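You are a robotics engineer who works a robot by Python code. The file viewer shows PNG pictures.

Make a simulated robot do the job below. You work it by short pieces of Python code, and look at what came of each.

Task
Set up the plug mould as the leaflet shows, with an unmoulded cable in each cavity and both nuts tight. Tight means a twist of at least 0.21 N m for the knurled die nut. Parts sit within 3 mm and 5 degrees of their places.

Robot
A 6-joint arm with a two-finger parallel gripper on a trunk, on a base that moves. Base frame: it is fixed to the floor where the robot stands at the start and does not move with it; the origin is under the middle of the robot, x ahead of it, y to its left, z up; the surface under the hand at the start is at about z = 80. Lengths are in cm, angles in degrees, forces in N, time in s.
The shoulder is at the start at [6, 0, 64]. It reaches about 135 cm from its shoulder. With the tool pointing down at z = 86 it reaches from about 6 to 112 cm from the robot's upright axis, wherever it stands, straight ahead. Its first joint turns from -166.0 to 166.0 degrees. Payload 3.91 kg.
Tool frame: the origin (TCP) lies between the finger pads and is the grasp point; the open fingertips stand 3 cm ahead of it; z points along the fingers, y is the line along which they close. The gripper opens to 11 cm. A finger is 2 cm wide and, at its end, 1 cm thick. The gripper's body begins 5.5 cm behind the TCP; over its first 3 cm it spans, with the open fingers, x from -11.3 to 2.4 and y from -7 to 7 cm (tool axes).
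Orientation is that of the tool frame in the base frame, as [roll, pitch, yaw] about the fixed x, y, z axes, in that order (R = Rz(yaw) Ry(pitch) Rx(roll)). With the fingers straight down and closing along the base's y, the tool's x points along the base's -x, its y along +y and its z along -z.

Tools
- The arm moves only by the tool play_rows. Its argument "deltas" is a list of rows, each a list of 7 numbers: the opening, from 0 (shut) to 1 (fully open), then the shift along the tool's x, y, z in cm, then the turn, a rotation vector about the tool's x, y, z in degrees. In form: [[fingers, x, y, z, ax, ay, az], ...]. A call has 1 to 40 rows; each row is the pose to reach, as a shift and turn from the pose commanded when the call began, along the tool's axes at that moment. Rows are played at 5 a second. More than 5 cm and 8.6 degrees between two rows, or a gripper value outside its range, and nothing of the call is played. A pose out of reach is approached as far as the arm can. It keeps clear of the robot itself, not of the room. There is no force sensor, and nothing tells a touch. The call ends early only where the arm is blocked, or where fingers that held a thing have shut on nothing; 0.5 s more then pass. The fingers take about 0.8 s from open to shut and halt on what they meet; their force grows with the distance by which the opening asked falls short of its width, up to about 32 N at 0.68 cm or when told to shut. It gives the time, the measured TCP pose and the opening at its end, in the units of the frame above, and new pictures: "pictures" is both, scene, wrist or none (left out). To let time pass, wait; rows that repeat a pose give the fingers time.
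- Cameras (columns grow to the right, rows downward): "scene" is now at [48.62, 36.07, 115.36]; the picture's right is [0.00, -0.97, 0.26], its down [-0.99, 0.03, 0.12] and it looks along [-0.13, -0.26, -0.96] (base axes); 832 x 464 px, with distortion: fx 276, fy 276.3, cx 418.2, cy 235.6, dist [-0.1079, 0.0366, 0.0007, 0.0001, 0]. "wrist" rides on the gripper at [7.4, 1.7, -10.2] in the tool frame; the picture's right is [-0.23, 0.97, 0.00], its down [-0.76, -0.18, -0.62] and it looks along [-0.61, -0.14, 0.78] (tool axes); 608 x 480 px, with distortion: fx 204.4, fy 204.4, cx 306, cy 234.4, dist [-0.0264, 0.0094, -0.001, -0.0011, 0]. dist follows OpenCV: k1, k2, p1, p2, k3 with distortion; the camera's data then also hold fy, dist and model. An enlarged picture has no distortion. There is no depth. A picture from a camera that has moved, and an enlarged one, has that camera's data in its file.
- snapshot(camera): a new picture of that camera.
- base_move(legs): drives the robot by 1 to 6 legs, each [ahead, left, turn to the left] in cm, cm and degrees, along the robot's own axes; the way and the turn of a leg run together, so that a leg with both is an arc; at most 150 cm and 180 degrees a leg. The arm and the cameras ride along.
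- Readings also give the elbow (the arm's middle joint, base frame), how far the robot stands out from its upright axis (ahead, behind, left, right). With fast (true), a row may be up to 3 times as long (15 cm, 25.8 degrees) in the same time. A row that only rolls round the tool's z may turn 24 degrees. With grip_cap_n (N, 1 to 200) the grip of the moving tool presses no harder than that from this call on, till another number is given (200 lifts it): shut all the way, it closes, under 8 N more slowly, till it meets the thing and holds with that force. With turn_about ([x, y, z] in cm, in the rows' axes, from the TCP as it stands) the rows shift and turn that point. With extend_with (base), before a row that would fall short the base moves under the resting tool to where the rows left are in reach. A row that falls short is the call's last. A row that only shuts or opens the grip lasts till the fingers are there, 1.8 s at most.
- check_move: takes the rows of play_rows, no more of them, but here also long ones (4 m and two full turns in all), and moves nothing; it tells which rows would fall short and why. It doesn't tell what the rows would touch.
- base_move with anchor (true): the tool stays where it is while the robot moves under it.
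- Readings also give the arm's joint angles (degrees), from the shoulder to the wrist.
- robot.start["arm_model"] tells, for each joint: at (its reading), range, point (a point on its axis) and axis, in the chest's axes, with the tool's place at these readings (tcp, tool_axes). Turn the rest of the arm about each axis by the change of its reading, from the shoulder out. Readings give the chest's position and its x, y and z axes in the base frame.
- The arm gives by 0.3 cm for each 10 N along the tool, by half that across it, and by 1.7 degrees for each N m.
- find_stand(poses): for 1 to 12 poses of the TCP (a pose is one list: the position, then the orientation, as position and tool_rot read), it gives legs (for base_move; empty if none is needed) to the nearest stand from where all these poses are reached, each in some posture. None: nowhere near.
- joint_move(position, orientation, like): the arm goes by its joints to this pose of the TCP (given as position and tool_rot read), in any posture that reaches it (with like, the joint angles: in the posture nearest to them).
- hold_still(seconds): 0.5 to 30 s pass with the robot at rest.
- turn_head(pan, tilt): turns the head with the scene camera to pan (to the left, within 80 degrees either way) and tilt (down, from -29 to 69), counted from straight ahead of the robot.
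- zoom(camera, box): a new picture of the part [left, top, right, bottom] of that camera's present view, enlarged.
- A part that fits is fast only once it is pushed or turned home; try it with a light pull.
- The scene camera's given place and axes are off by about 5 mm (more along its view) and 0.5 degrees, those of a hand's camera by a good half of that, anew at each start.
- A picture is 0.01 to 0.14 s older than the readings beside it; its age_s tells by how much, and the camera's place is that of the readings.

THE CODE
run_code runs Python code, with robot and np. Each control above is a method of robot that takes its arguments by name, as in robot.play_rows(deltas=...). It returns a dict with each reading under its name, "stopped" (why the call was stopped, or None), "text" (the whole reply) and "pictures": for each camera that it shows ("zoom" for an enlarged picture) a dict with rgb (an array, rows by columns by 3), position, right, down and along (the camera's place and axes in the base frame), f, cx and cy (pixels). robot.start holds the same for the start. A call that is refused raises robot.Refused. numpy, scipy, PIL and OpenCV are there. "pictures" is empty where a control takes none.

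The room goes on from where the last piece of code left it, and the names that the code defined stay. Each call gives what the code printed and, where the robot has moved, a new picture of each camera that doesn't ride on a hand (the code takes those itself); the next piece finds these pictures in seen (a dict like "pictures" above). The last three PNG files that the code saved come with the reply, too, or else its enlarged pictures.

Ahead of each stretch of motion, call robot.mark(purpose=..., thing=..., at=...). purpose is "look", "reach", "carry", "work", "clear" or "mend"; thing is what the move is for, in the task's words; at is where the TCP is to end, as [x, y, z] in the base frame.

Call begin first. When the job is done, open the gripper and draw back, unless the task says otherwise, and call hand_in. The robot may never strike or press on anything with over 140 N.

Request:
begin()

```text
The code runs in /workdir/runs/start0.
time_s: 0.0
position: [38.77, 38.64, 111.63]
tool_rot: [-180.0, 0.0, -179.9]
finger_gap: 11.01
joint angles: [-49.7, -8.1, 0.0, 93.6, 0.0, 94.5, 49.7]
elbow: [3.49, -2.89, 123.38]
robot x, y, heading: [-0.27, -0.13, 0.3]
stands out: [51.0, 30.5, 45.5, 30.5]
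chest position: [6.08, 0.03, 63.97]
chest axes: [[1.0, 0.0, -0.0018], [0.0, 1.0, -0.001], [0.0018, 0.001, 1.0]]
head pan, tilt: [-15.0, 7.2]
at 0 s; pictures: scene
```

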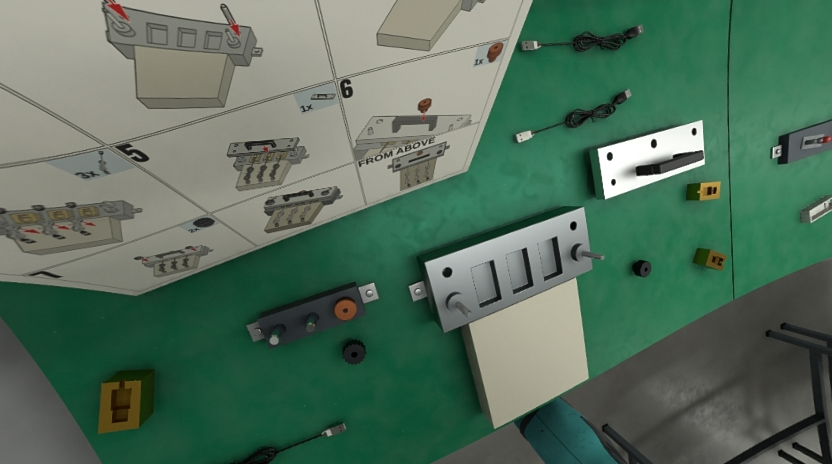

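```python
import json
for k,v in robot.start.items():
    if k!='pictures': print(k, v)
for k,v in robot.start['pictures'].items():
    print(k, {a:b for a,b in v.items() if a!='rgb'}, v['rgb'].shape)
print([m for m in dir(robot) if not m.startswith('_')])
from PIL import Image
w=robot.snapshot(camera='wrist')
print(w['text'])
p=w['pictures']['wrist']
print({a:b for a,b in p.items() if a!='rgb'})
Image.fromarray(p['rgb']).resize((1216,960),Image.LANCZOS).save('w.png')
```

```text
stopped None
text time_s: 0.0
position: [38.77, 38.64, 111.63]
tool_rot: [-180.0, 0.0, -179.9]
finger_gap: 11.01
joint angles: [-49.7, -8.1, 0.0, 93.6, 0.0, 94.5, 49.7]
elbow: [3.49, -2.89, 123.38]
robot x, y, heading: [-0.27, -0.13, 0.3]
stands out: [51.0, 30.5, 45.5, 30.5]
chest position: [6.08, 0.03, 63.97]
chest axes: [[1.0, 0.0, -0.0018], [0.0, 1.0, -0.001], [0.0018, 0.001, 1.0]]
head pan, tilt: [-15.0, 7.2]
time_s 0.0
position [38.77, 38.64, 111.63]
tool_rot [-180.0, 0.0, -179.9]
finger_gap 11.01
joint angles [-49.7, -8.1, 0.0, 93.6, 0.0, 94.5, 49.7]
elbow [3.49, -2.89, 123.38]
robot x, y, heading [-0.27, -0.13, 0.3]
stands out [51.0, 30.5, 45.5, 30.5]
chest position [6.08, 0.03, 63.97]
chest axes [[1.0, 0.0, -0.0018], [0.0, 1.0, -0.001], [0.0018, 0.001, 1.0]]
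head pan, tilt [-15.0, 7.2]
arm_model {'at': [-49.69, -8.12, 0.0, 93.56, -0.04, 94.52, 49.69], 'range': [[-164.0, 164.0], [-84.0, 118.0], [0.0, 0.0], [2.0, 147.0], [-164.0, 164.0], [-115.0, 115.0], [-172.0, 172.0]], 'point': [[-0.09, -0.05, -14.94], [-0.12, -0.07, 0.06], [-1.77, -2.0, 17.66], [-2.68, -3.02, 59.39], [8.36, 10.0, 65.43], [32.35, 38.29, 68.46], [32.37, 38.3, 61.46]], 'axis': [[0.0018, 0.001, -1.0], [-0.7626, 0.6469, -0.0007], [0.0, 0.0, 0.0], [-0.7626, 0.6469, -0.0007], [0.6447, 0.7601, 0.0815], [-0.7625, 0.6469, -0.0013], [0.0027, 0.0011, -1.0]], 'slides': [False, False, False, False, False, False, False], 'tcp': [32.41, 38.31, 47.96], 'tool_axes': [[-1.0, 0.0, -0.0027], [0.0, 1.0, 0.0011], [0.0027, 0.0011, -1.0]]}
scene {'position': array([ 48.62,  36.07, 115.36]), 'right': array([ 3.000e-04, -9.659e-01,  2.590e-01]), 'down': array([-0.9919,  0.0326,  0.1225]), 'along': array([-0.1267, -0.2569, -0.9581]), 'f': 276.0, 'cx': 418.2, 'cy': 235.6, 'fy': 276.3, 'dist': array([-1.079e-01,  3.660e-02,  7.000e-04,  1.000e-04,  0.000e+00]), 'model': 'radial', 'age_s': 0.049} (464, 832, 3)
wrist {'position': array([ 31.48,  40.33, 121.98]), 'right': array([ 0.2271,  0.9738, -0.0015]), 'down': array([ 0.7623, -0.1769,  0.6226]), 'along': array([ 0.6061, -0.1425, -0.7825]), 'f': 204.4, 'cx': 306.0, 'cy': 234.4, 'fy': 204.4, 'dist': array([-0.0264,  0.0094, -0.001 , -0.0011,  0.    ]), 'model': 'radial', 'age_s': 0.046} (480, 608, 3)
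['Refused', 'start']
taken
{'position': array([ 31.48,  40.33, 121.98]), 'right': array([ 0.2271,  0.9738, -0.0015]), 'down': array([ 0.7623, -0.1769,  0.6226]), 'along': array([ 0.6061, -0.1425, -0.7825]), 'f': 204.4, 'cx': 306.0, 'cy': 234.4, 'fy': 204.4, 'dist': array([-0.0264,  0.0094, -0.001 , -0.0011,  0.    ]), 'model': 'radial', 'age_s': 0.046}
at 0 s; pictures: w.png
```

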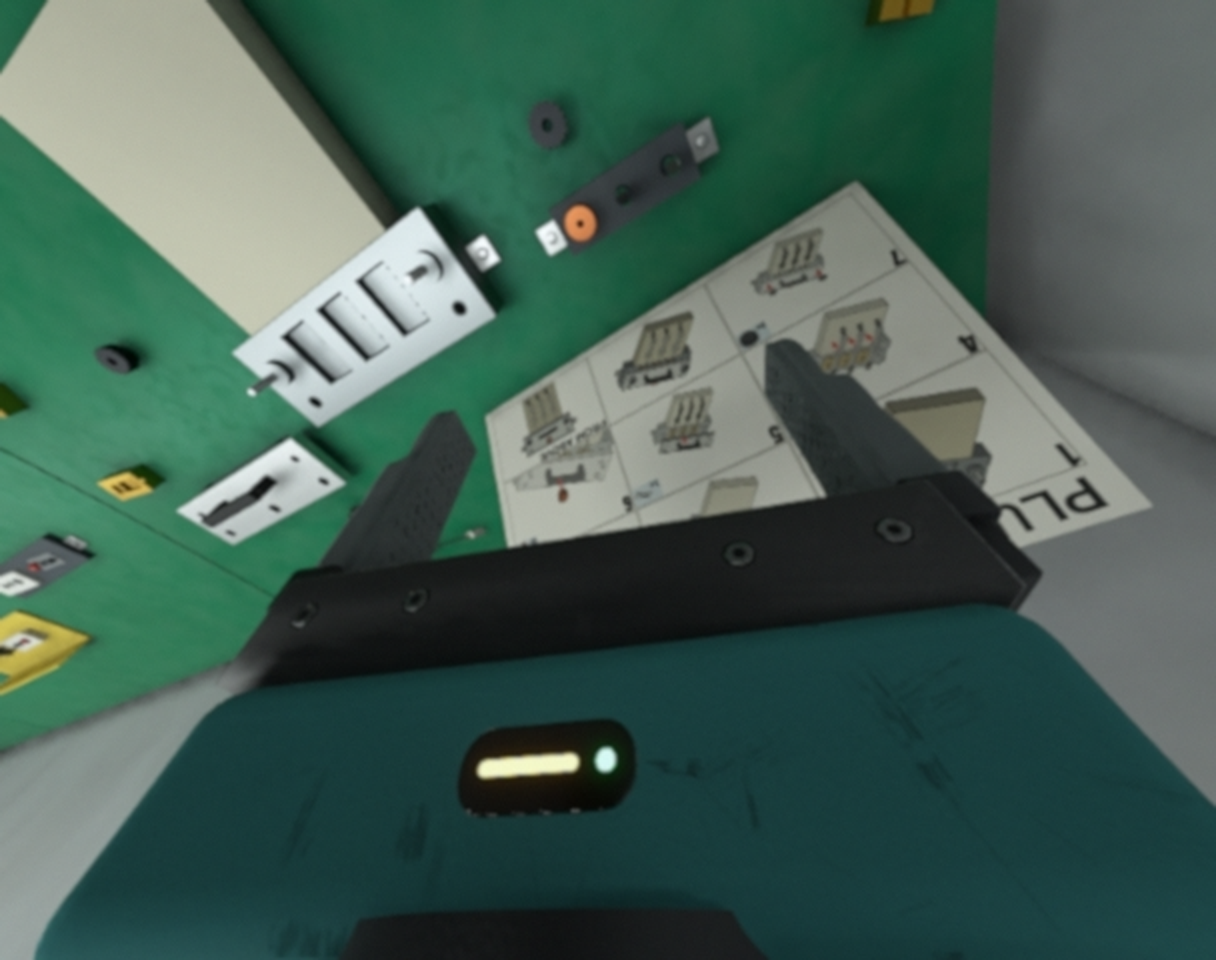

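```python
import cv2
S0=robot.start['pictures']['scene']; W0=robot.start['pictures']['wrist']
def info(p): return {a:(np.round(b,4).tolist() if isinstance(b,np.ndarray) else b) for a,b in p.items() if a!='rgb'}
def zoom(box,cam='scene',name=None):
    r=robot.zoom(camera=cam,box=list(map(int,box)))
    p=r['pictures']['zoom']
    if name: Image.fromarray(p['rgb']).save(name)
    return p
Z0={}
for n,b in dict(mould=[390,190,630,350],rack=[230,260,400,380],top=[570,100,730,220],cab=[500,10,670,160],ins=[620,160,760,290],ins3=[80,350,180,450],cab3=[220,400,370,464],tray=[440,270,620,440],right=[740,100,832,240]).items():
    Z0[n]=zoom(b)
print(info(Z0['mould']),Z0['mould']['rgb'].shape)
robot.mark(purpose='look',thing='leaflet',at=robot.start['position'])
r=robot.turn_head(pan=5,tilt=-29)
print(r['text']); S1=r['pictures']['scene']; print(info(S1))
Image.fromarray(Z0['mould']['rgb']).save('a.png');Image.fromarray(Z0['rack']['rgb']).save('b.png');Image.fromarray(Z0['top']['rgb']).save('c.png')
```

```text
{'position': [48.62, 36.07, 115.36], 'right': [0.0003, -0.9659, 0.259], 'down': [-0.9919, 0.0326, 0.1225], 'along': [-0.1267, -0.2569, -0.9581], 'f': 745.9, 'cx': 148.7, 'cy': 130.8, 'age_s': 0.049} (461, 832, 3)
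time_s: 1.4
position: [38.78, 38.65, 111.6]
tool_rot: [-180.0, 0.0, -179.9]
finger_gap: 11.01
joint angles: [-49.7, -8.1, 0.0, 93.6, 0.0, 94.6, 49.7]
elbow: [3.49, -2.84, 123.05]
robot x, y, heading: [-0.27, -0.13, 0.3]
stands out: [55.1, 30.5, 45.6, 30.5]
chest position: [6.08, 0.03, 63.97]
chest axes: [[1.0, 0.0, -0.0018], [0.0, 1.0, -0.001], [0.0018, 0.001, 1.0]]
head pan, tilt: [4.9, -28.6]
{'position': [54.02, 39.17, 117.59], 'right': [-0.0001, -0.9964, -0.0843], 'down': [-0.8788, 0.0403, -0.4755], 'along': [0.4772, 0.074, -0.8757], 'f': 276.0, 'cx': 418.2, 'cy': 235.6, 'fy': 276.3, 'dist': [-0.1079, 0.0366, 0.0007, 0.0001, 0.0], 'model': 'radial', 'age_s': 0.042}
at 1 s; pictures: scene, a.png, b.png, c.png
```

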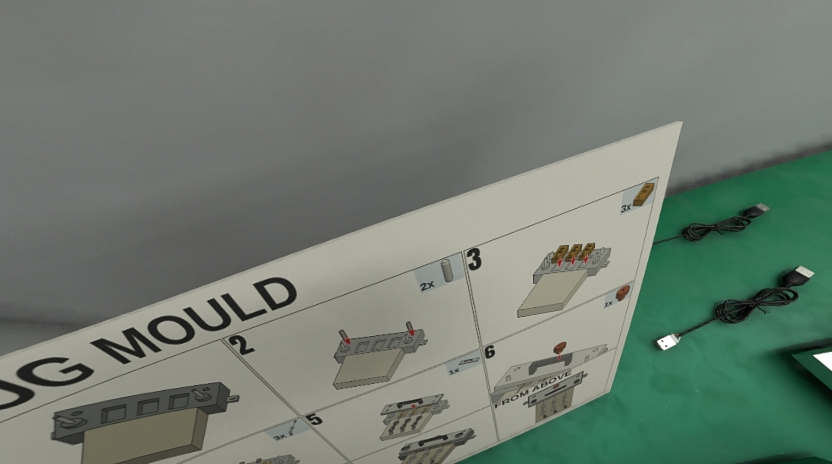

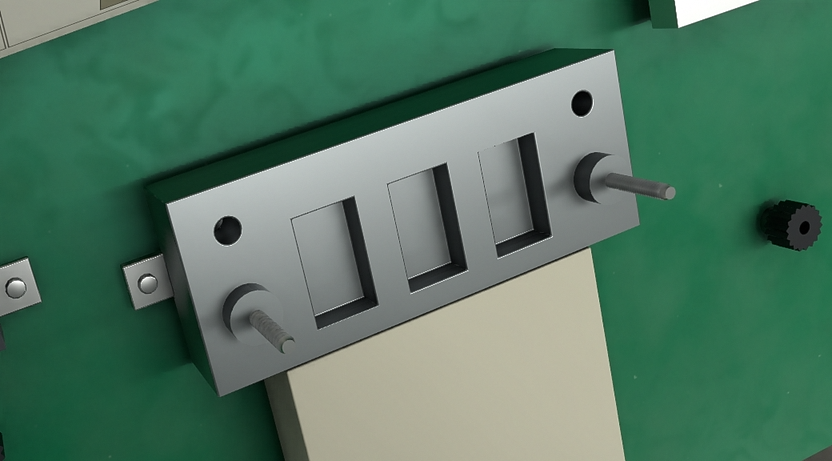

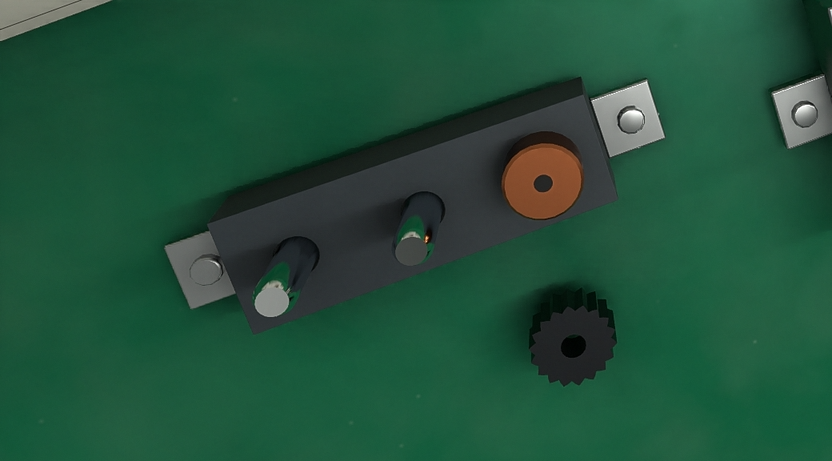

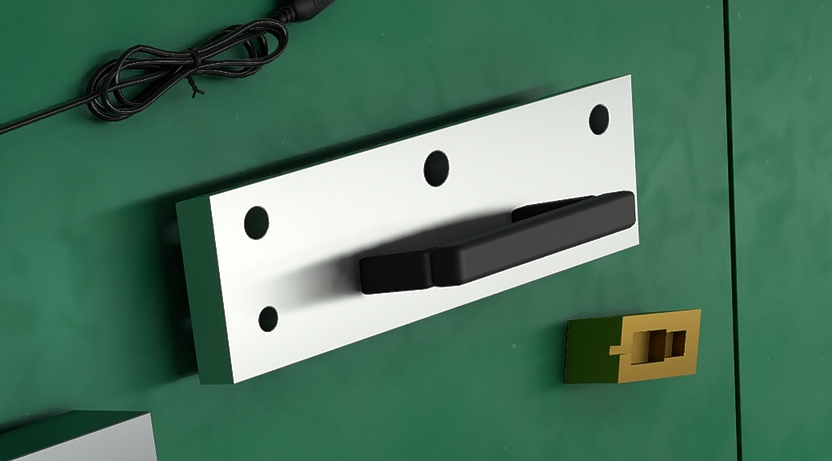

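```python
Z1={}
Z1['p1']=zoom([20,340,280,464],name='a.png')
Z1['p2']=zoom([290,250,490,400],name='b.png')
Z1['p3']=zoom([490,170,680,330],name='c.png')
```

```text
at 1 s; pictures: a.png, b.png, c.png
```

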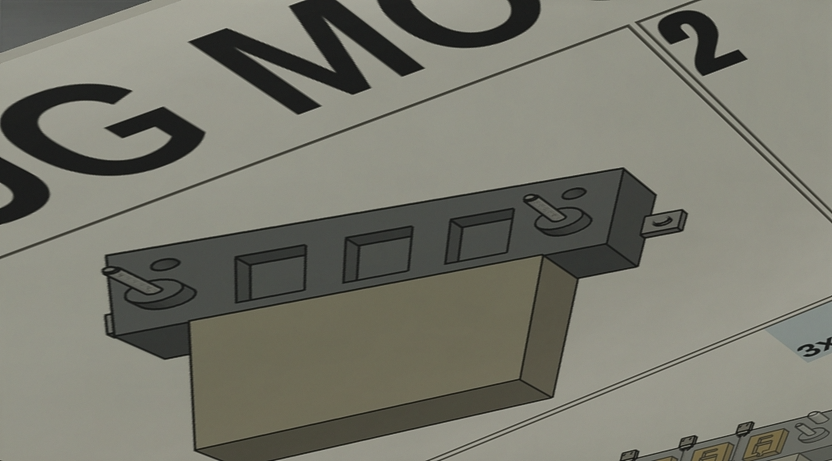

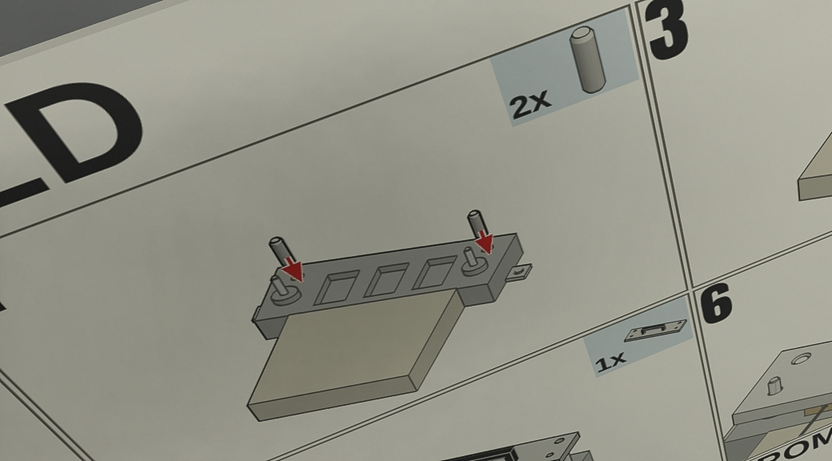

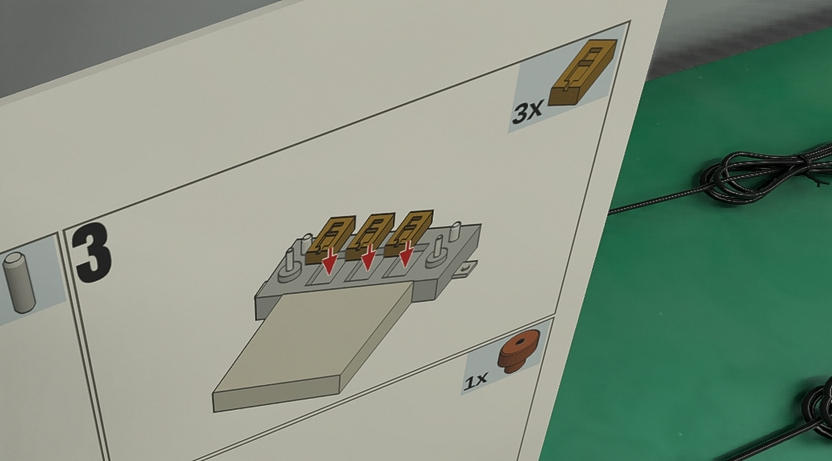

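```python
from scipy.spatial.transform import Rotation as Rot
def camR(p):
    R=np.array([p['right'],p['down'],p['along']],float).T
    U,_,Vt=np.linalg.svd(R); return U@Vt
def Kof(p): return np.array([[p['f'],0,p['cx']],[0,p.get('fy',p['f']),p['cy']],[0,0,1]],float)
def ray(p,u,v):
    if 'dist' in p and p['dist'] is not None:
        xy=cv2.undistortPointsIter(np.array([[[u,v]]],float),Kof(p),np.array(p['dist'],float),None,None,(3,100,1e-10))[0,0]
    else: xy=np.array([(u-p['cx'])/p['f'],(v-p['cy'])/p.get('fy',p['f'])])
    d=camR(p)@np.array([xy[0],xy[1],1]); return np.array(p['position'],float),d/np.linalg.norm(d)
def onz(p,u,v,z):
    o,d=ray(p,u,v); return o+d*(z-o[2])/d[2]
def proj(p,X):
    X=np.asarray(X,float); sh=X.shape[:-1]
    c=(X.reshape(-1,3)-np.array(p['position']))@camR(p)
    x=c[:,0]/c[:,2]; y=c[:,1]/c[:,2]
    if 'dist' in p and p['dist'] is not None:
        k1,k2,p1,p2,k3=p['dist']; r2=x*x+y*y; g=1+k1*r2+k2*r2*r2+k3*r2**3
        x,y=x*g+2*p1*x*y+p2*(r2+2*x*x), y*g+p1*(r2+2*y*y)+2*p2*x*y
    uv=np.stack([p['f']*x+p['cx'],p.get('fy',p['f'])*y+p['cy']],-1)
    uv[c[:,2]<=0]=-1e4
    return uv.reshape(sh+(2,))
def tri(obs):
    A=np.zeros((3,3));b=np.zeros(3);rs=[]
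    for p,u,v in obs:
        o,d=ray(p,u,v);M=np.eye(3)-np.outer(d,d);A+=M;b+=M@o;rs.append((o,M))
    X=np.linalg.solve(A,b); return X,[round(float(np.linalg.norm(M@(X-o))),3) for o,M in rs]
np.set_printoptions(precision=3,suppress=True,linewidth=150)
try:
    print(tri([(S0,468,171),(W0,243,207.5)]))
except Exception as e:
    print(e)
    def ray(p,u,v):
        xd=(u-p['cx'])/p['f']; yd=(v-p['cy'])/p.get('fy',p['f']); x,y=xd,yd
        if 'dist' in p and p['dist'] is not None:
            k1,k2,p1,p2,k3=p['dist']
            for i in range(100):
                r2=x*x+y*y; g=1+k1*r2+k2*r2*r2+k3*r2**3
                x,y=(xd-2*p1*x*y-p2*(r2+2*x*x))/g,(yd-p1*(r2+2*y*y)-2*p2*x*y)/g
        d=camR(p)@np.array([x,y,1]); return np.array(p['position'],float),d/np.linalg.norm(d)
    print(tri([(S0,468,171),(W0,243,207.5)]))
print(tri([(S0,137,295),(W0,428,90.5)]))
print(tri([(S0,468,171),(S1,610,392)]))
print(onz(S0,468,171,80),onz(S0,137,295,80))
print('nut',tri([(S0,354,352),(W0,273,62)]))
print('orange',tri([(S0,345,310),(W0,290,111.5)]))
print('hole',tri([(S0,447,272),(W0,229.5,154)]),tri([(S0,573,226),(W0,157.5,200.5)]))
```

```text
(array([52.662, 19.724, 80.024]), [0.199, 0.199])
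(array([38.258, 59.904, 80.051]), [0.068, 0.068])
(array([52.417, 20.504, 82.09 ]), [0.029, 0.029])
[52.666 19.494 80.   ] [38.227 59.862 80.   ]
nut (array([28.94 , 35.635, 81.036]), [0.019, 0.019])
orange (array([35.725, 36.518, 83.093]), [0.06, 0.06])
hole (array([39.678, 23.859, 83.575]), [0.073, 0.073]) (array([45.068,  4.287, 83.593]), [0.137, 0.137])
at 1 s; pictures: none, as the robot has not moved
```

```python
LB=np.array([38.23,59.87,80.]);RB=np.array([52.666,19.5,80.])
ex=(RB-LB);Wd=np.linalg.norm(ex);ex/=Wd
o,d=ray(S1,681,122); t=((RB-o)@ex)/(d@ex); RT=o+t*d; print(RT,Wd,np.linalg.norm(RT-RB))
ey=RT-RB;Ht=np.linalg.norm(ey);ey/=Ht
def tiles(box,w=150,cam='scene'):
    h=int(w*464/832) if cam=='scene' else int(w*480/608)
    out=[]
    nx=max(1,int(np.ceil((box[2]-box[0]-w)/(w*0.85)))+1); ny=max(1,int(np.ceil((box[3]-box[1]-h)/(h*0.8)))+1)
    for x in np.linspace(box[0],max(box[0],box[2]-w),nx):
        for y in np.linspace(box[1],max(box[1],box[3]-h),ny):
            out.append(zoom([x,y,x+w,y+h],cam))
    return out
def render(ps,O,a,b,wa,wb,res):
    # O top-left corner, a right, b down
    uu,vv=np.meshgrid((np.arange(int(wa*res))+.0)/res,(np.arange(int(wb*res))+.0)/res)
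    X=np.array(O)+uu[...,None]*np.array(a)+vv[...,None]*np.array(b)
    img=np.zeros(X.shape,np.uint8); best=np.zeros(X.shape[:2])
    for p in ps:
        uv=proj(p,X).astype(np.float32);H,W=p['rgb'].shape[:2]
        m=np.minimum(np.minimum(uv[...,0],W-1-uv[...,0]),np.minimum(uv[...,1],H-1-uv[...,1]))
        sc=np.where(m>0,p['f']//300*1000+m+1,0)
        im=cv2.remap(p['rgb'],uv[...,0],uv[...,1],cv2.INTER_CUBIC)
        k=sc>best; img[k]=im[k];best[k]=sc[k]
    return img
T1=tiles([0,120,690,464],w=200)
robot.mark(purpose='look',thing='leaflet',at=robot.start['position'])
r=robot.turn_head(pan=15,tilt=5); S2=r['pictures']['scene'];print(info(S2))
T2=tiles([0,0,600,330],w=150)
img=render(T1+T2,LB+ey*Ht,ex,-ey,Wd,Ht,45)
Image.fromarray(img).save('a.png')
h=img.shape[0];w=img.shape[1]
Image.fromarray(render(T2,LB+ey*Ht*0.6,ex,-ey,Wd*0.5,Ht*0.6,70)).save('b.png')
Image.fromarray(render(T2,LB+ey*Ht*0.6+ex*Wd*0.33,ex,-ey,Wd*0.67,Ht*0.6,60)).save('c.png')
```

```text
[ 67.015  24.631 106.385] 42.87347660267359 30.469263555567426
{'position': [49.03, 41.03, 115.38], 'right': [-0.0004, -0.9664, -0.2572], 'down': [-0.9962, -0.0221, 0.0847], 'along': [-0.0876, 0.2562, -0.9626], 'f': 276.0, 'cx': 418.2, 'cy': 235.6, 'fy': 276.3, 'dist': [-0.1079, 0.0366, 0.0007, 0.0001, 0.0], 'model': 'radial', 'age_s': 0.038}
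at 3 s; pictures: scene, a.png, b.png, c.png
```

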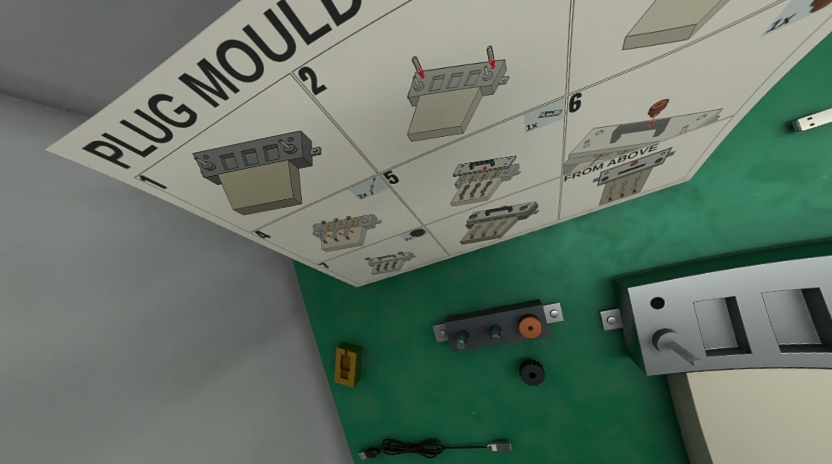

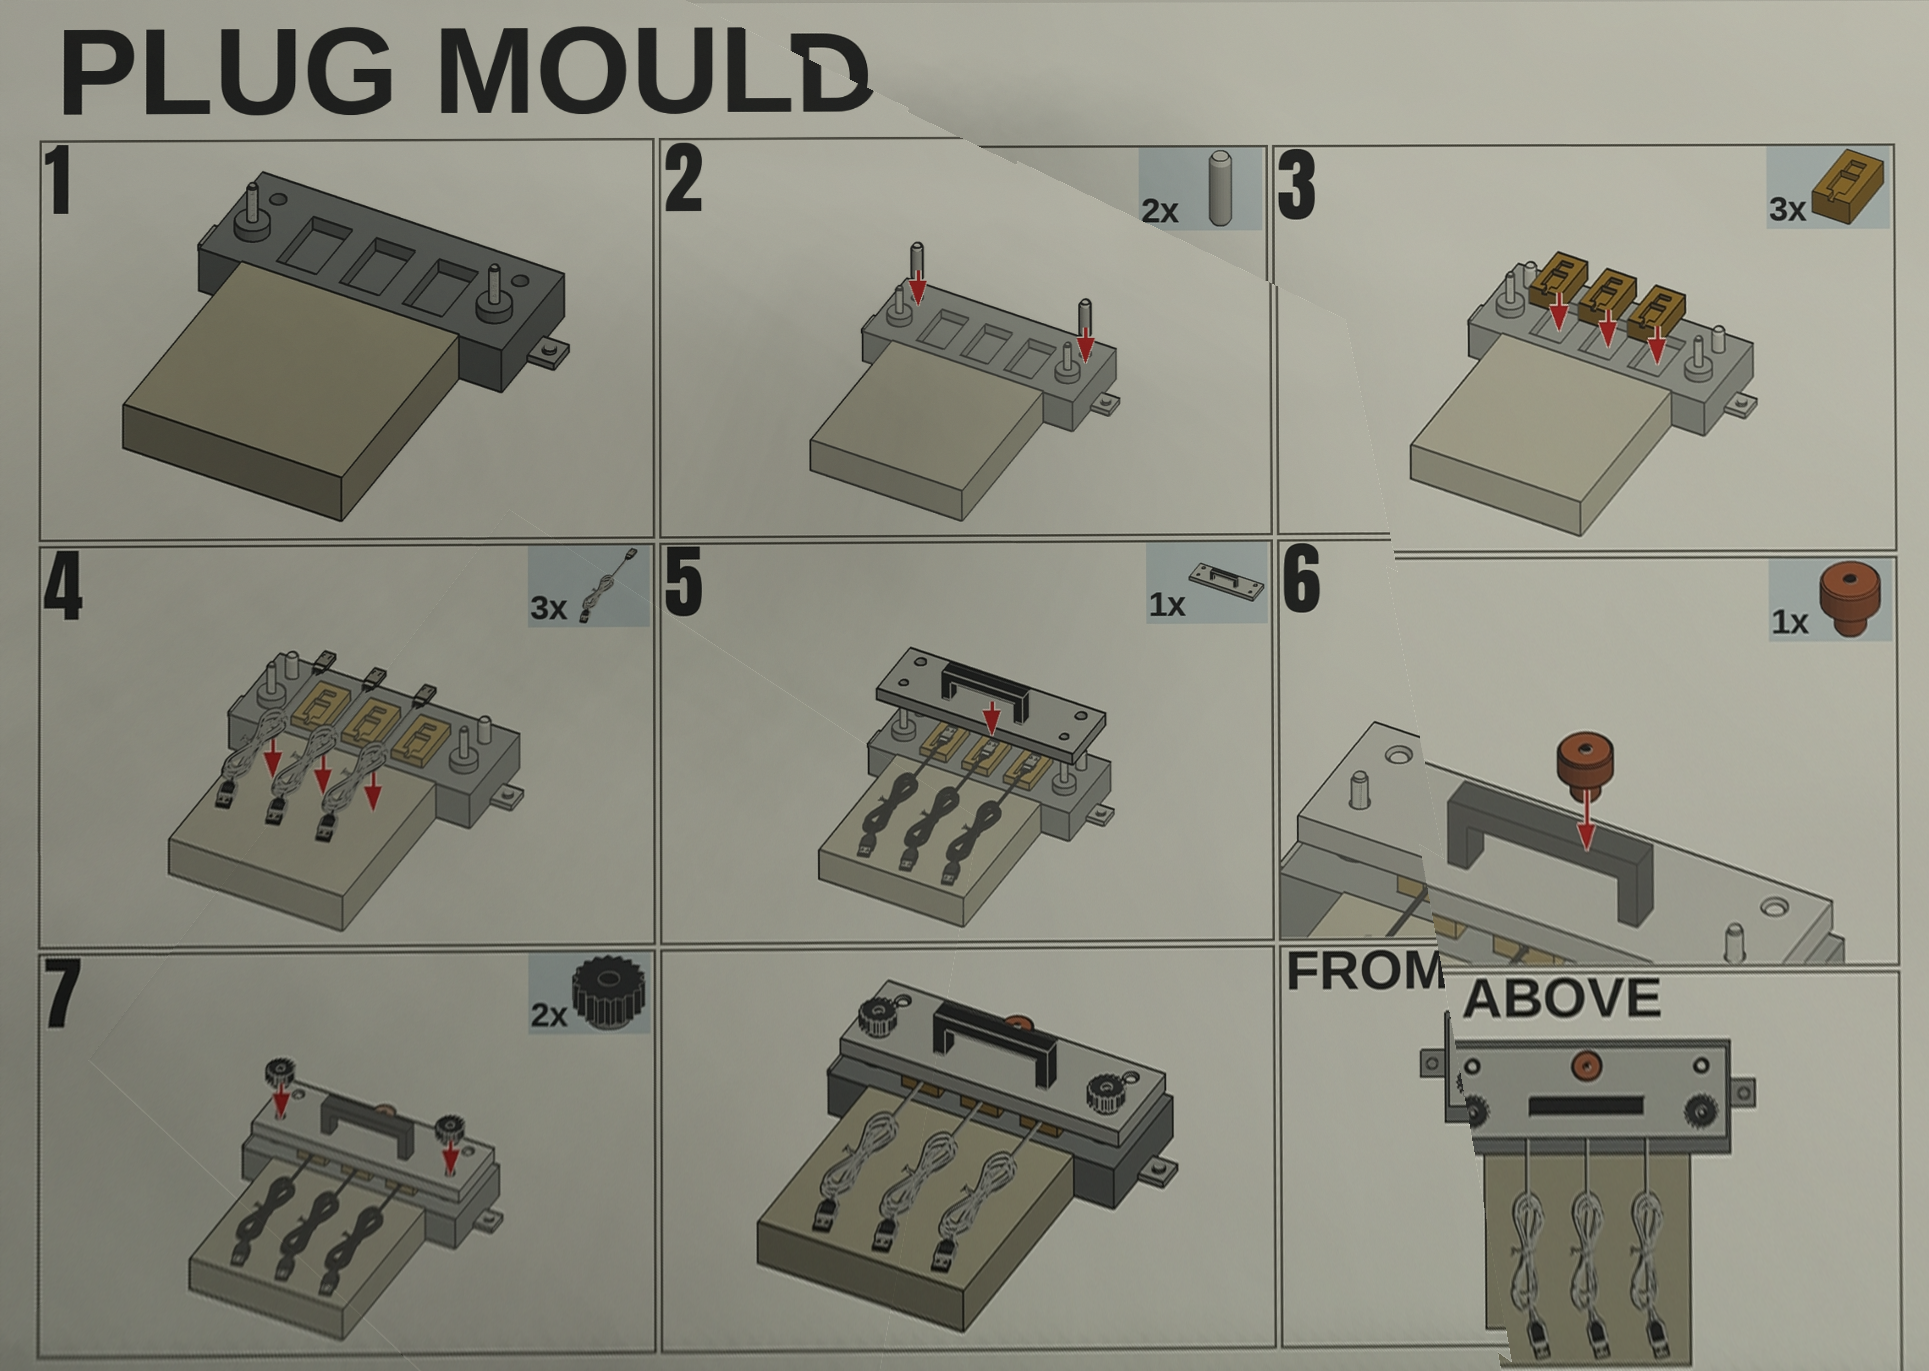

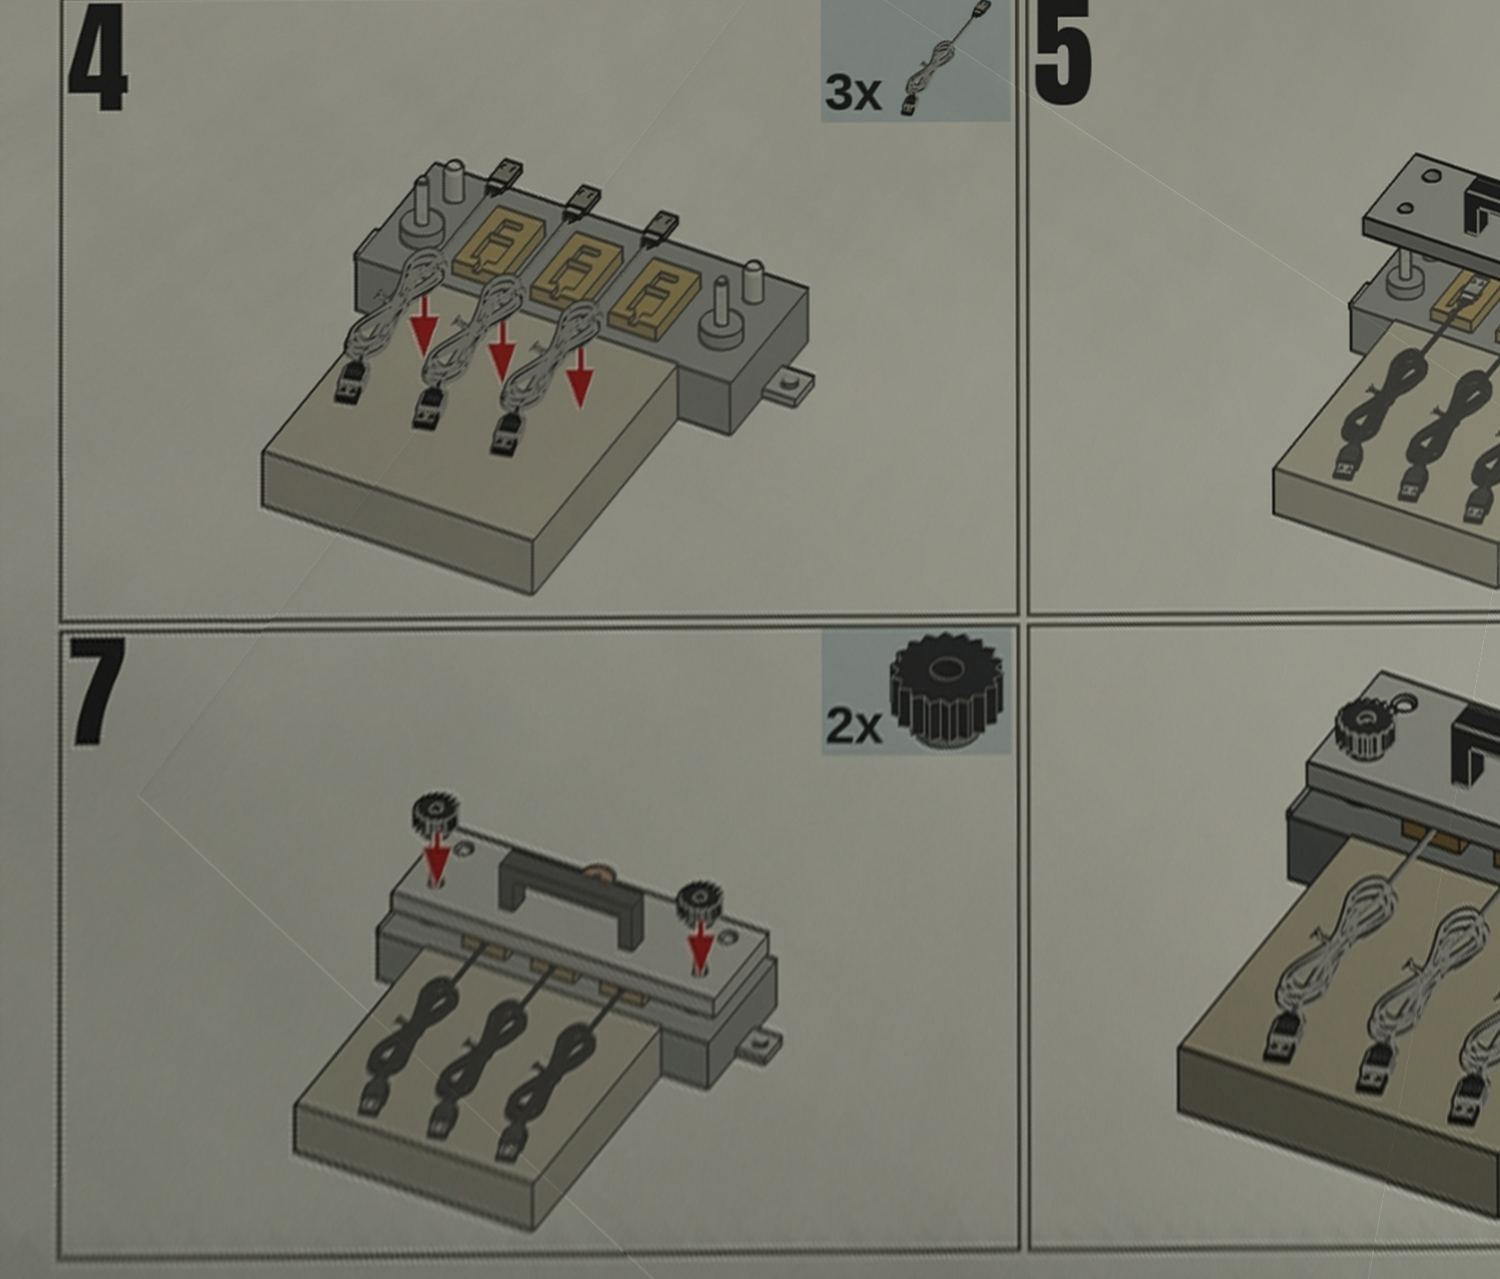

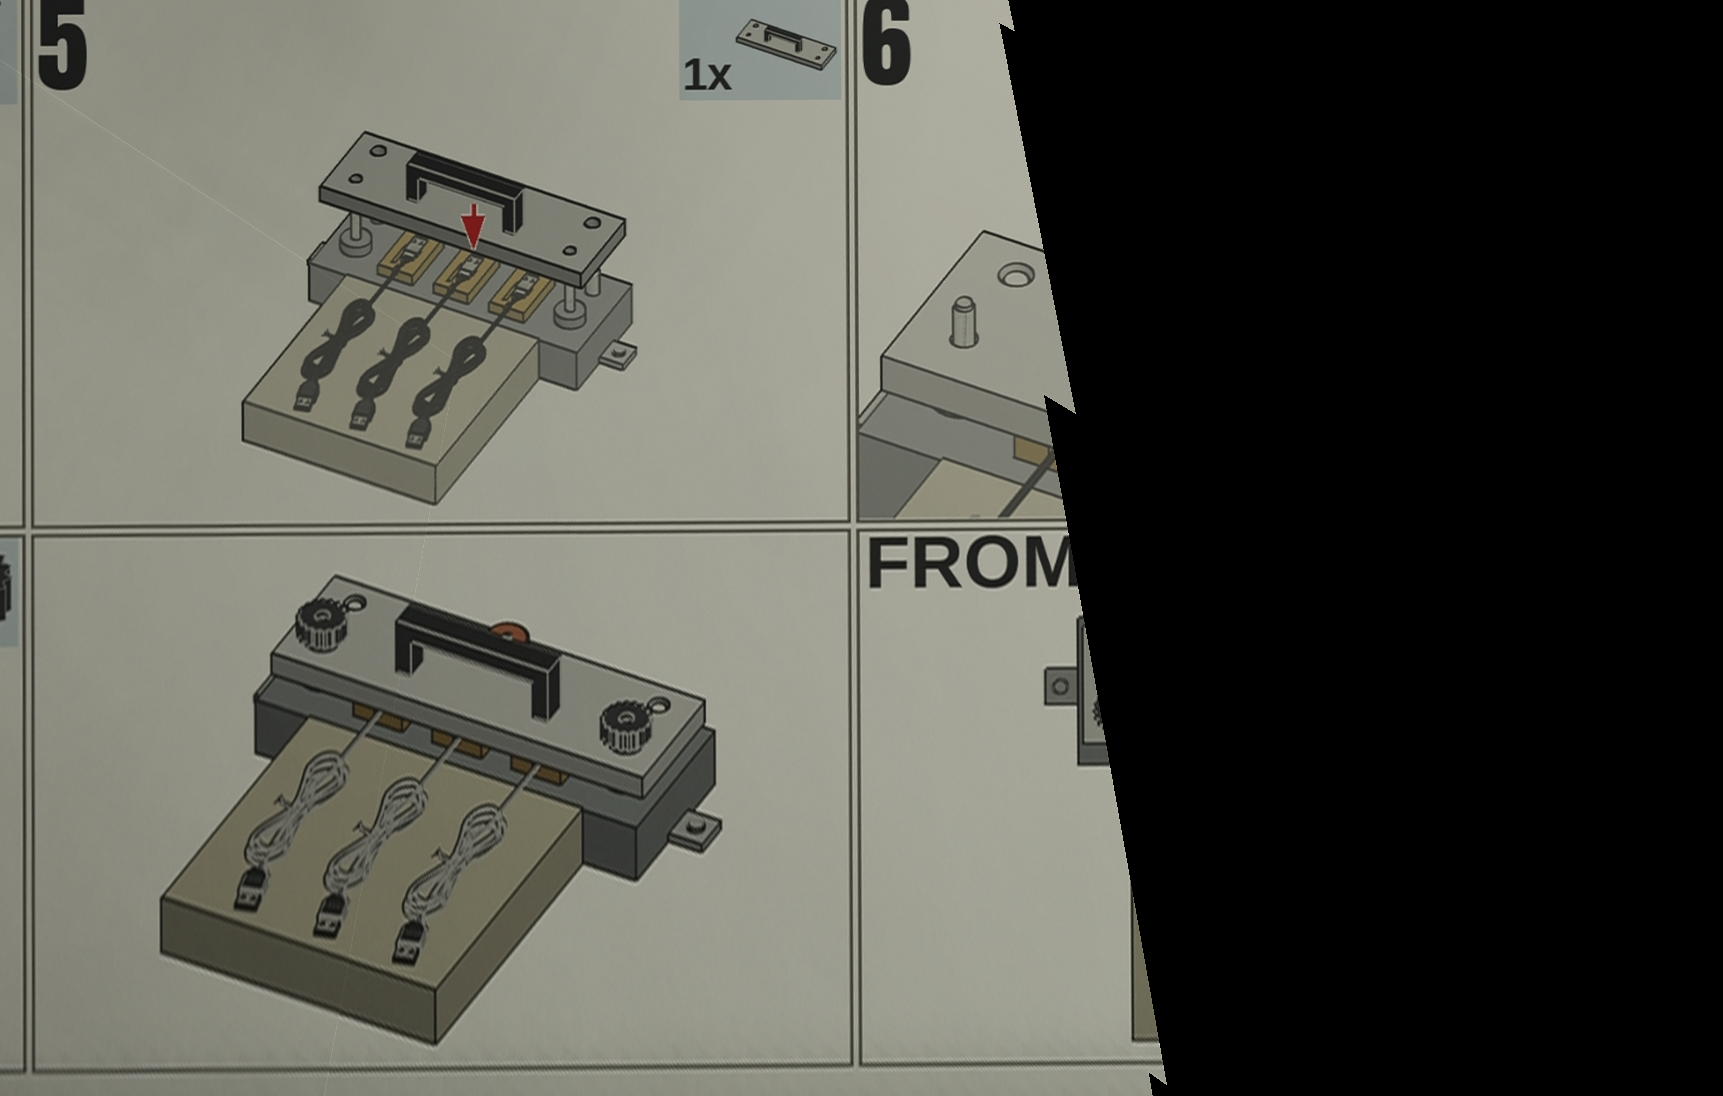

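```python
Z2={}
Z2['rack']=zoom([428,285,568,363],name='a.png')
Z2['ins3']=zoom([280,326,420,404],name='b.png')
Z2['cab3']=zoom([345,364,525,464],name='c.png')
Z2['nut']=zoom([462,333,602,411])
Z2['mould']=zoom([590,240,832,390])
Z2['mouldL']=zoom([600,285,760,375])
for k,v in Z2.items(): print(k,info(v),v['rgb'].shape)
```

```text
rack {'position': [49.03, 41.03, 115.38], 'right': [-0.0004, -0.9664, -0.2572], 'down': [-0.9962, -0.0221, 0.0847], 'along': [-0.0876, 0.2562, -0.9626], 'f': 1512.4, 'cx': -42.2, 'cy': -271.4, 'age_s': 0.038} (461, 832, 3)
ins3 {'position': [49.03, 41.03, 115.38], 'right': [-0.0004, -0.9664, -0.2572], 'down': [-0.9962, -0.0221, 0.0847], 'along': [-0.0876, 0.2562, -0.9626], 'f': 1462.6, 'cx': 799.0, 'cy': -483.6, 'age_s': 0.038} (461, 832, 3)
cab3 {'position': [49.03, 41.03, 115.38], 'right': [-0.0004, -0.9664, -0.2572], 'down': [-0.9962, -0.0221, 0.0847], 'along': [-0.0876, 0.2562, -0.9626], 'f': 1119.7, 'cx': 342.3, 'cy': -531.9, 'age_s': 0.038} (461, 832, 3)
nut {'position': [49.03, 41.03, 115.38], 'right': [-0.0004, -0.9664, -0.2572], 'down': [-0.9962, -0.0221, 0.0847], 'along': [-0.0876, 0.2562, -0.9626], 'f': 1424.6, 'cx': -208.4, 'cy': -509.8, 'age_s': 0.038} (461, 832, 3)
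mould {'position': [49.03, 41.03, 115.38], 'right': [-0.0004, -0.9664, -0.2572], 'down': [-0.9962, -0.0221, 0.0847], 'along': [-0.0876, 0.2562, -0.9626], 'f': 782.4, 'cx': -450.5, 'cy': -11.8, 'age_s': 0.038} (461, 832, 3)
mouldL {'position': [49.03, 41.03, 115.38], 'right': [-0.0004, -0.9664, -0.2572], 'down': [-0.9962, -0.0221, 0.0847], 'along': [-0.0876, 0.2562, -0.9626], 'f': 1282.1, 'cx': -883.7, 'cy': -239.6, 'age_s': 0.038} (461, 832, 3)
at 3 s; pictures: a.png, b.png, c.png
```

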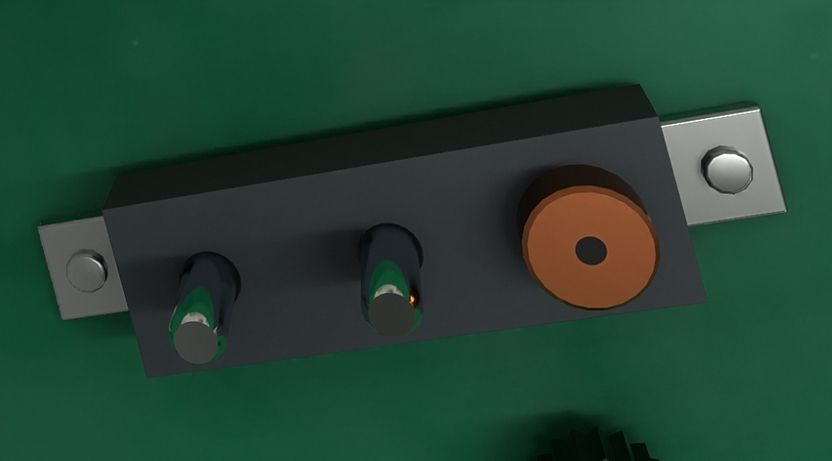

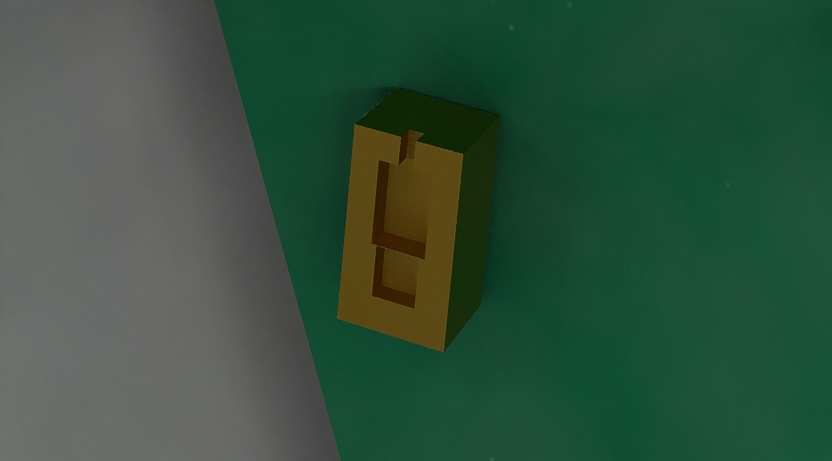

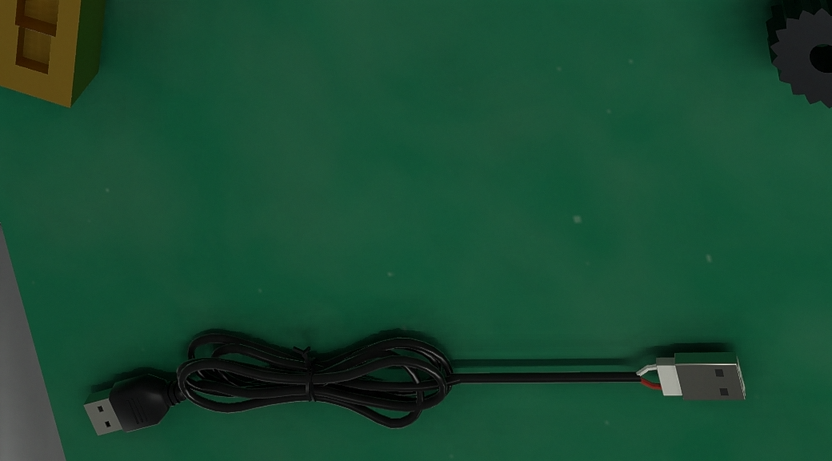

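```python
Image.fromarray(Z0['cab']['rgb']).save('a.png');Image.fromarray(Z0['ins']['rgb']).save('b.png');Image.fromarray(Z0['right']['rgb']).save('c.png')
```

```text
at 3 s; pictures: a.png, b.png, c.png
```

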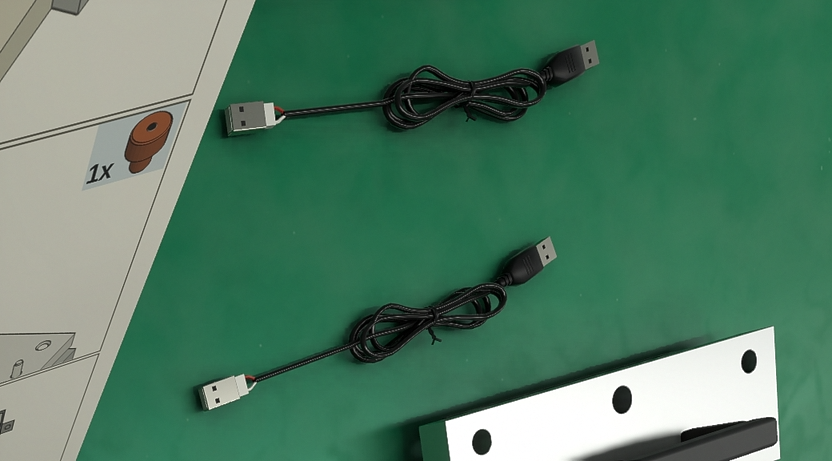

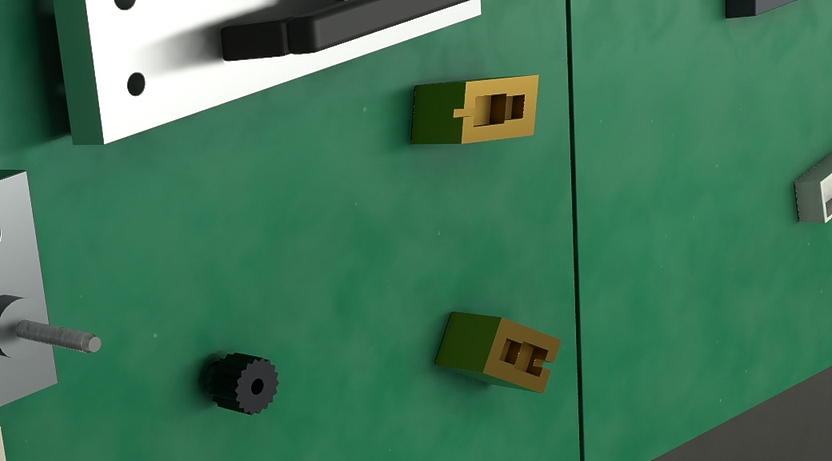

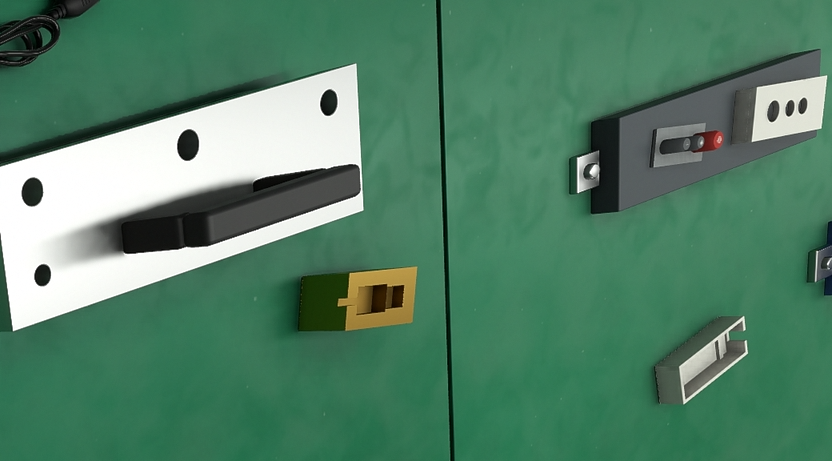

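```python
from PIL import ImageDraw
def ortho(ps,xr,yr,z,res,name=None,grid=5,gain=1):
    img=render(ps,[xr[1],yr[1],z],[0,-1,0],[-1,0,0],yr[1]-yr[0],xr[1]-xr[0],res)
    if gain!=1: img=(255*(img/255.)**(1/gain)).astype(np.uint8)
    im=Image.fromarray(img);d=ImageDraw.Draw(im)
    if grid:
        for x in np.arange(np.ceil(xr[0]/grid)*grid,xr[1],grid):
            v=(xr[1]-x)*res; d.text((0,v-5),'%g'%x,fill=(255,255,0))
            for y in np.arange(np.ceil(yr[0]/grid)*grid,yr[1],grid):
                u=(yr[1]-y)*res; d.line([u-2,v,u+2,v],fill=(255,255,0));d.line([u,v-2,u,v+2],fill=(255,255,0))
        for y in np.arange(np.ceil(yr[0]/grid)*grid,yr[1],grid): d.text(((yr[1]-y)*res-5,0),'%g'%y,fill=(255,255,0))
    if name: im.save(name)
    return img
ortho([S0]+list(Z0.values())+list(Z2.values()),(5,80),(-45,75),80,13,'a.png')
m=Z0['mould']
for n,(u,v) in dict(c1=(167,203),c2=(613,50),c3=(640,225),c4=(220,396),h1=(228,230),h2=(582,103),p1a=(291,218),p1b=(355,196),p1c=(378,304),p1d=(318,329),p3a=(478,152),p3b=(535,132),p3c=(552,236),p3d=(498,258)).items(): print(n,onz(m,u,v,83.6))
print('pin1',tri([(Z0['rack'],272,299),(Z2['rack'],195,342)]))
print('pin2',tri([(Z0['rack'],411,250),(Z2['rack'],392,313)]))
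print('bush',tri([(Z0['rack'],543,183),(Z2['rack'],591,250)]))
print('rack',tri([(Z0['rack'],253,333),(Z2['rack'],147,377)]),tri([(Z0['rack'],619,200),(Z2['rack'],707,302)]))
print('stud',tri([(S0,467,312),(W0,205,138)]))
wz=zoom([150,150,470,300],'wrist','b.png');print(info(wz),wz['rgb'].shape)
```

```text
c1 [41.093 26.694 83.6  ]
c2 [47.871  2.29  83.6  ]
c3 [38.26  -0.502 83.6  ]
c4 [31.509 24.017 83.6  ]
h1 [39.636 23.728 83.6  ]
h2 [45.116  4.036 83.6  ]
p1a [40.003 20.538 83.6  ]
p1b [40.882 17.168 83.6  ]
p1c [35.282 15.659 83.6  ]
p1d [34.32 18.94 83.6 ]
p3a [42.769 10.277 83.6  ]
p3b [43.678  6.88  83.6  ]
p3c [38.051  5.35  83.6  ]
p3d [37.107  8.679 83.6  ]
pin1 (array([34.178, 43.923, 86.059]), [0.028, 0.028])
pin2 (array([35.252, 40.164, 86.144]), [0.011, 0.011])
bush (array([36.237, 36.406, 84.521]), [0.012, 0.012])
rack (array([31.858, 45.229, 83.391]), [0.005, 0.005]) (array([34.752, 33.957, 82.972]), [0.019, 0.019])
stud (array([35.7  , 22.706, 87.239]), [0.099, 0.099])
{'position': [31.5, 40.35, 121.95], 'right': [0.227, 0.9739, -0.0027], 'down': [0.7629, -0.1762, 0.6221], 'along': [0.6053, -0.1433, -0.7829], 'f': 382.4, 'cx': 295.3, 'cy': 257.4, 'age_s': 0.035} (480, 608, 3)
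at 3 s; pictures: a.png, b.png
```

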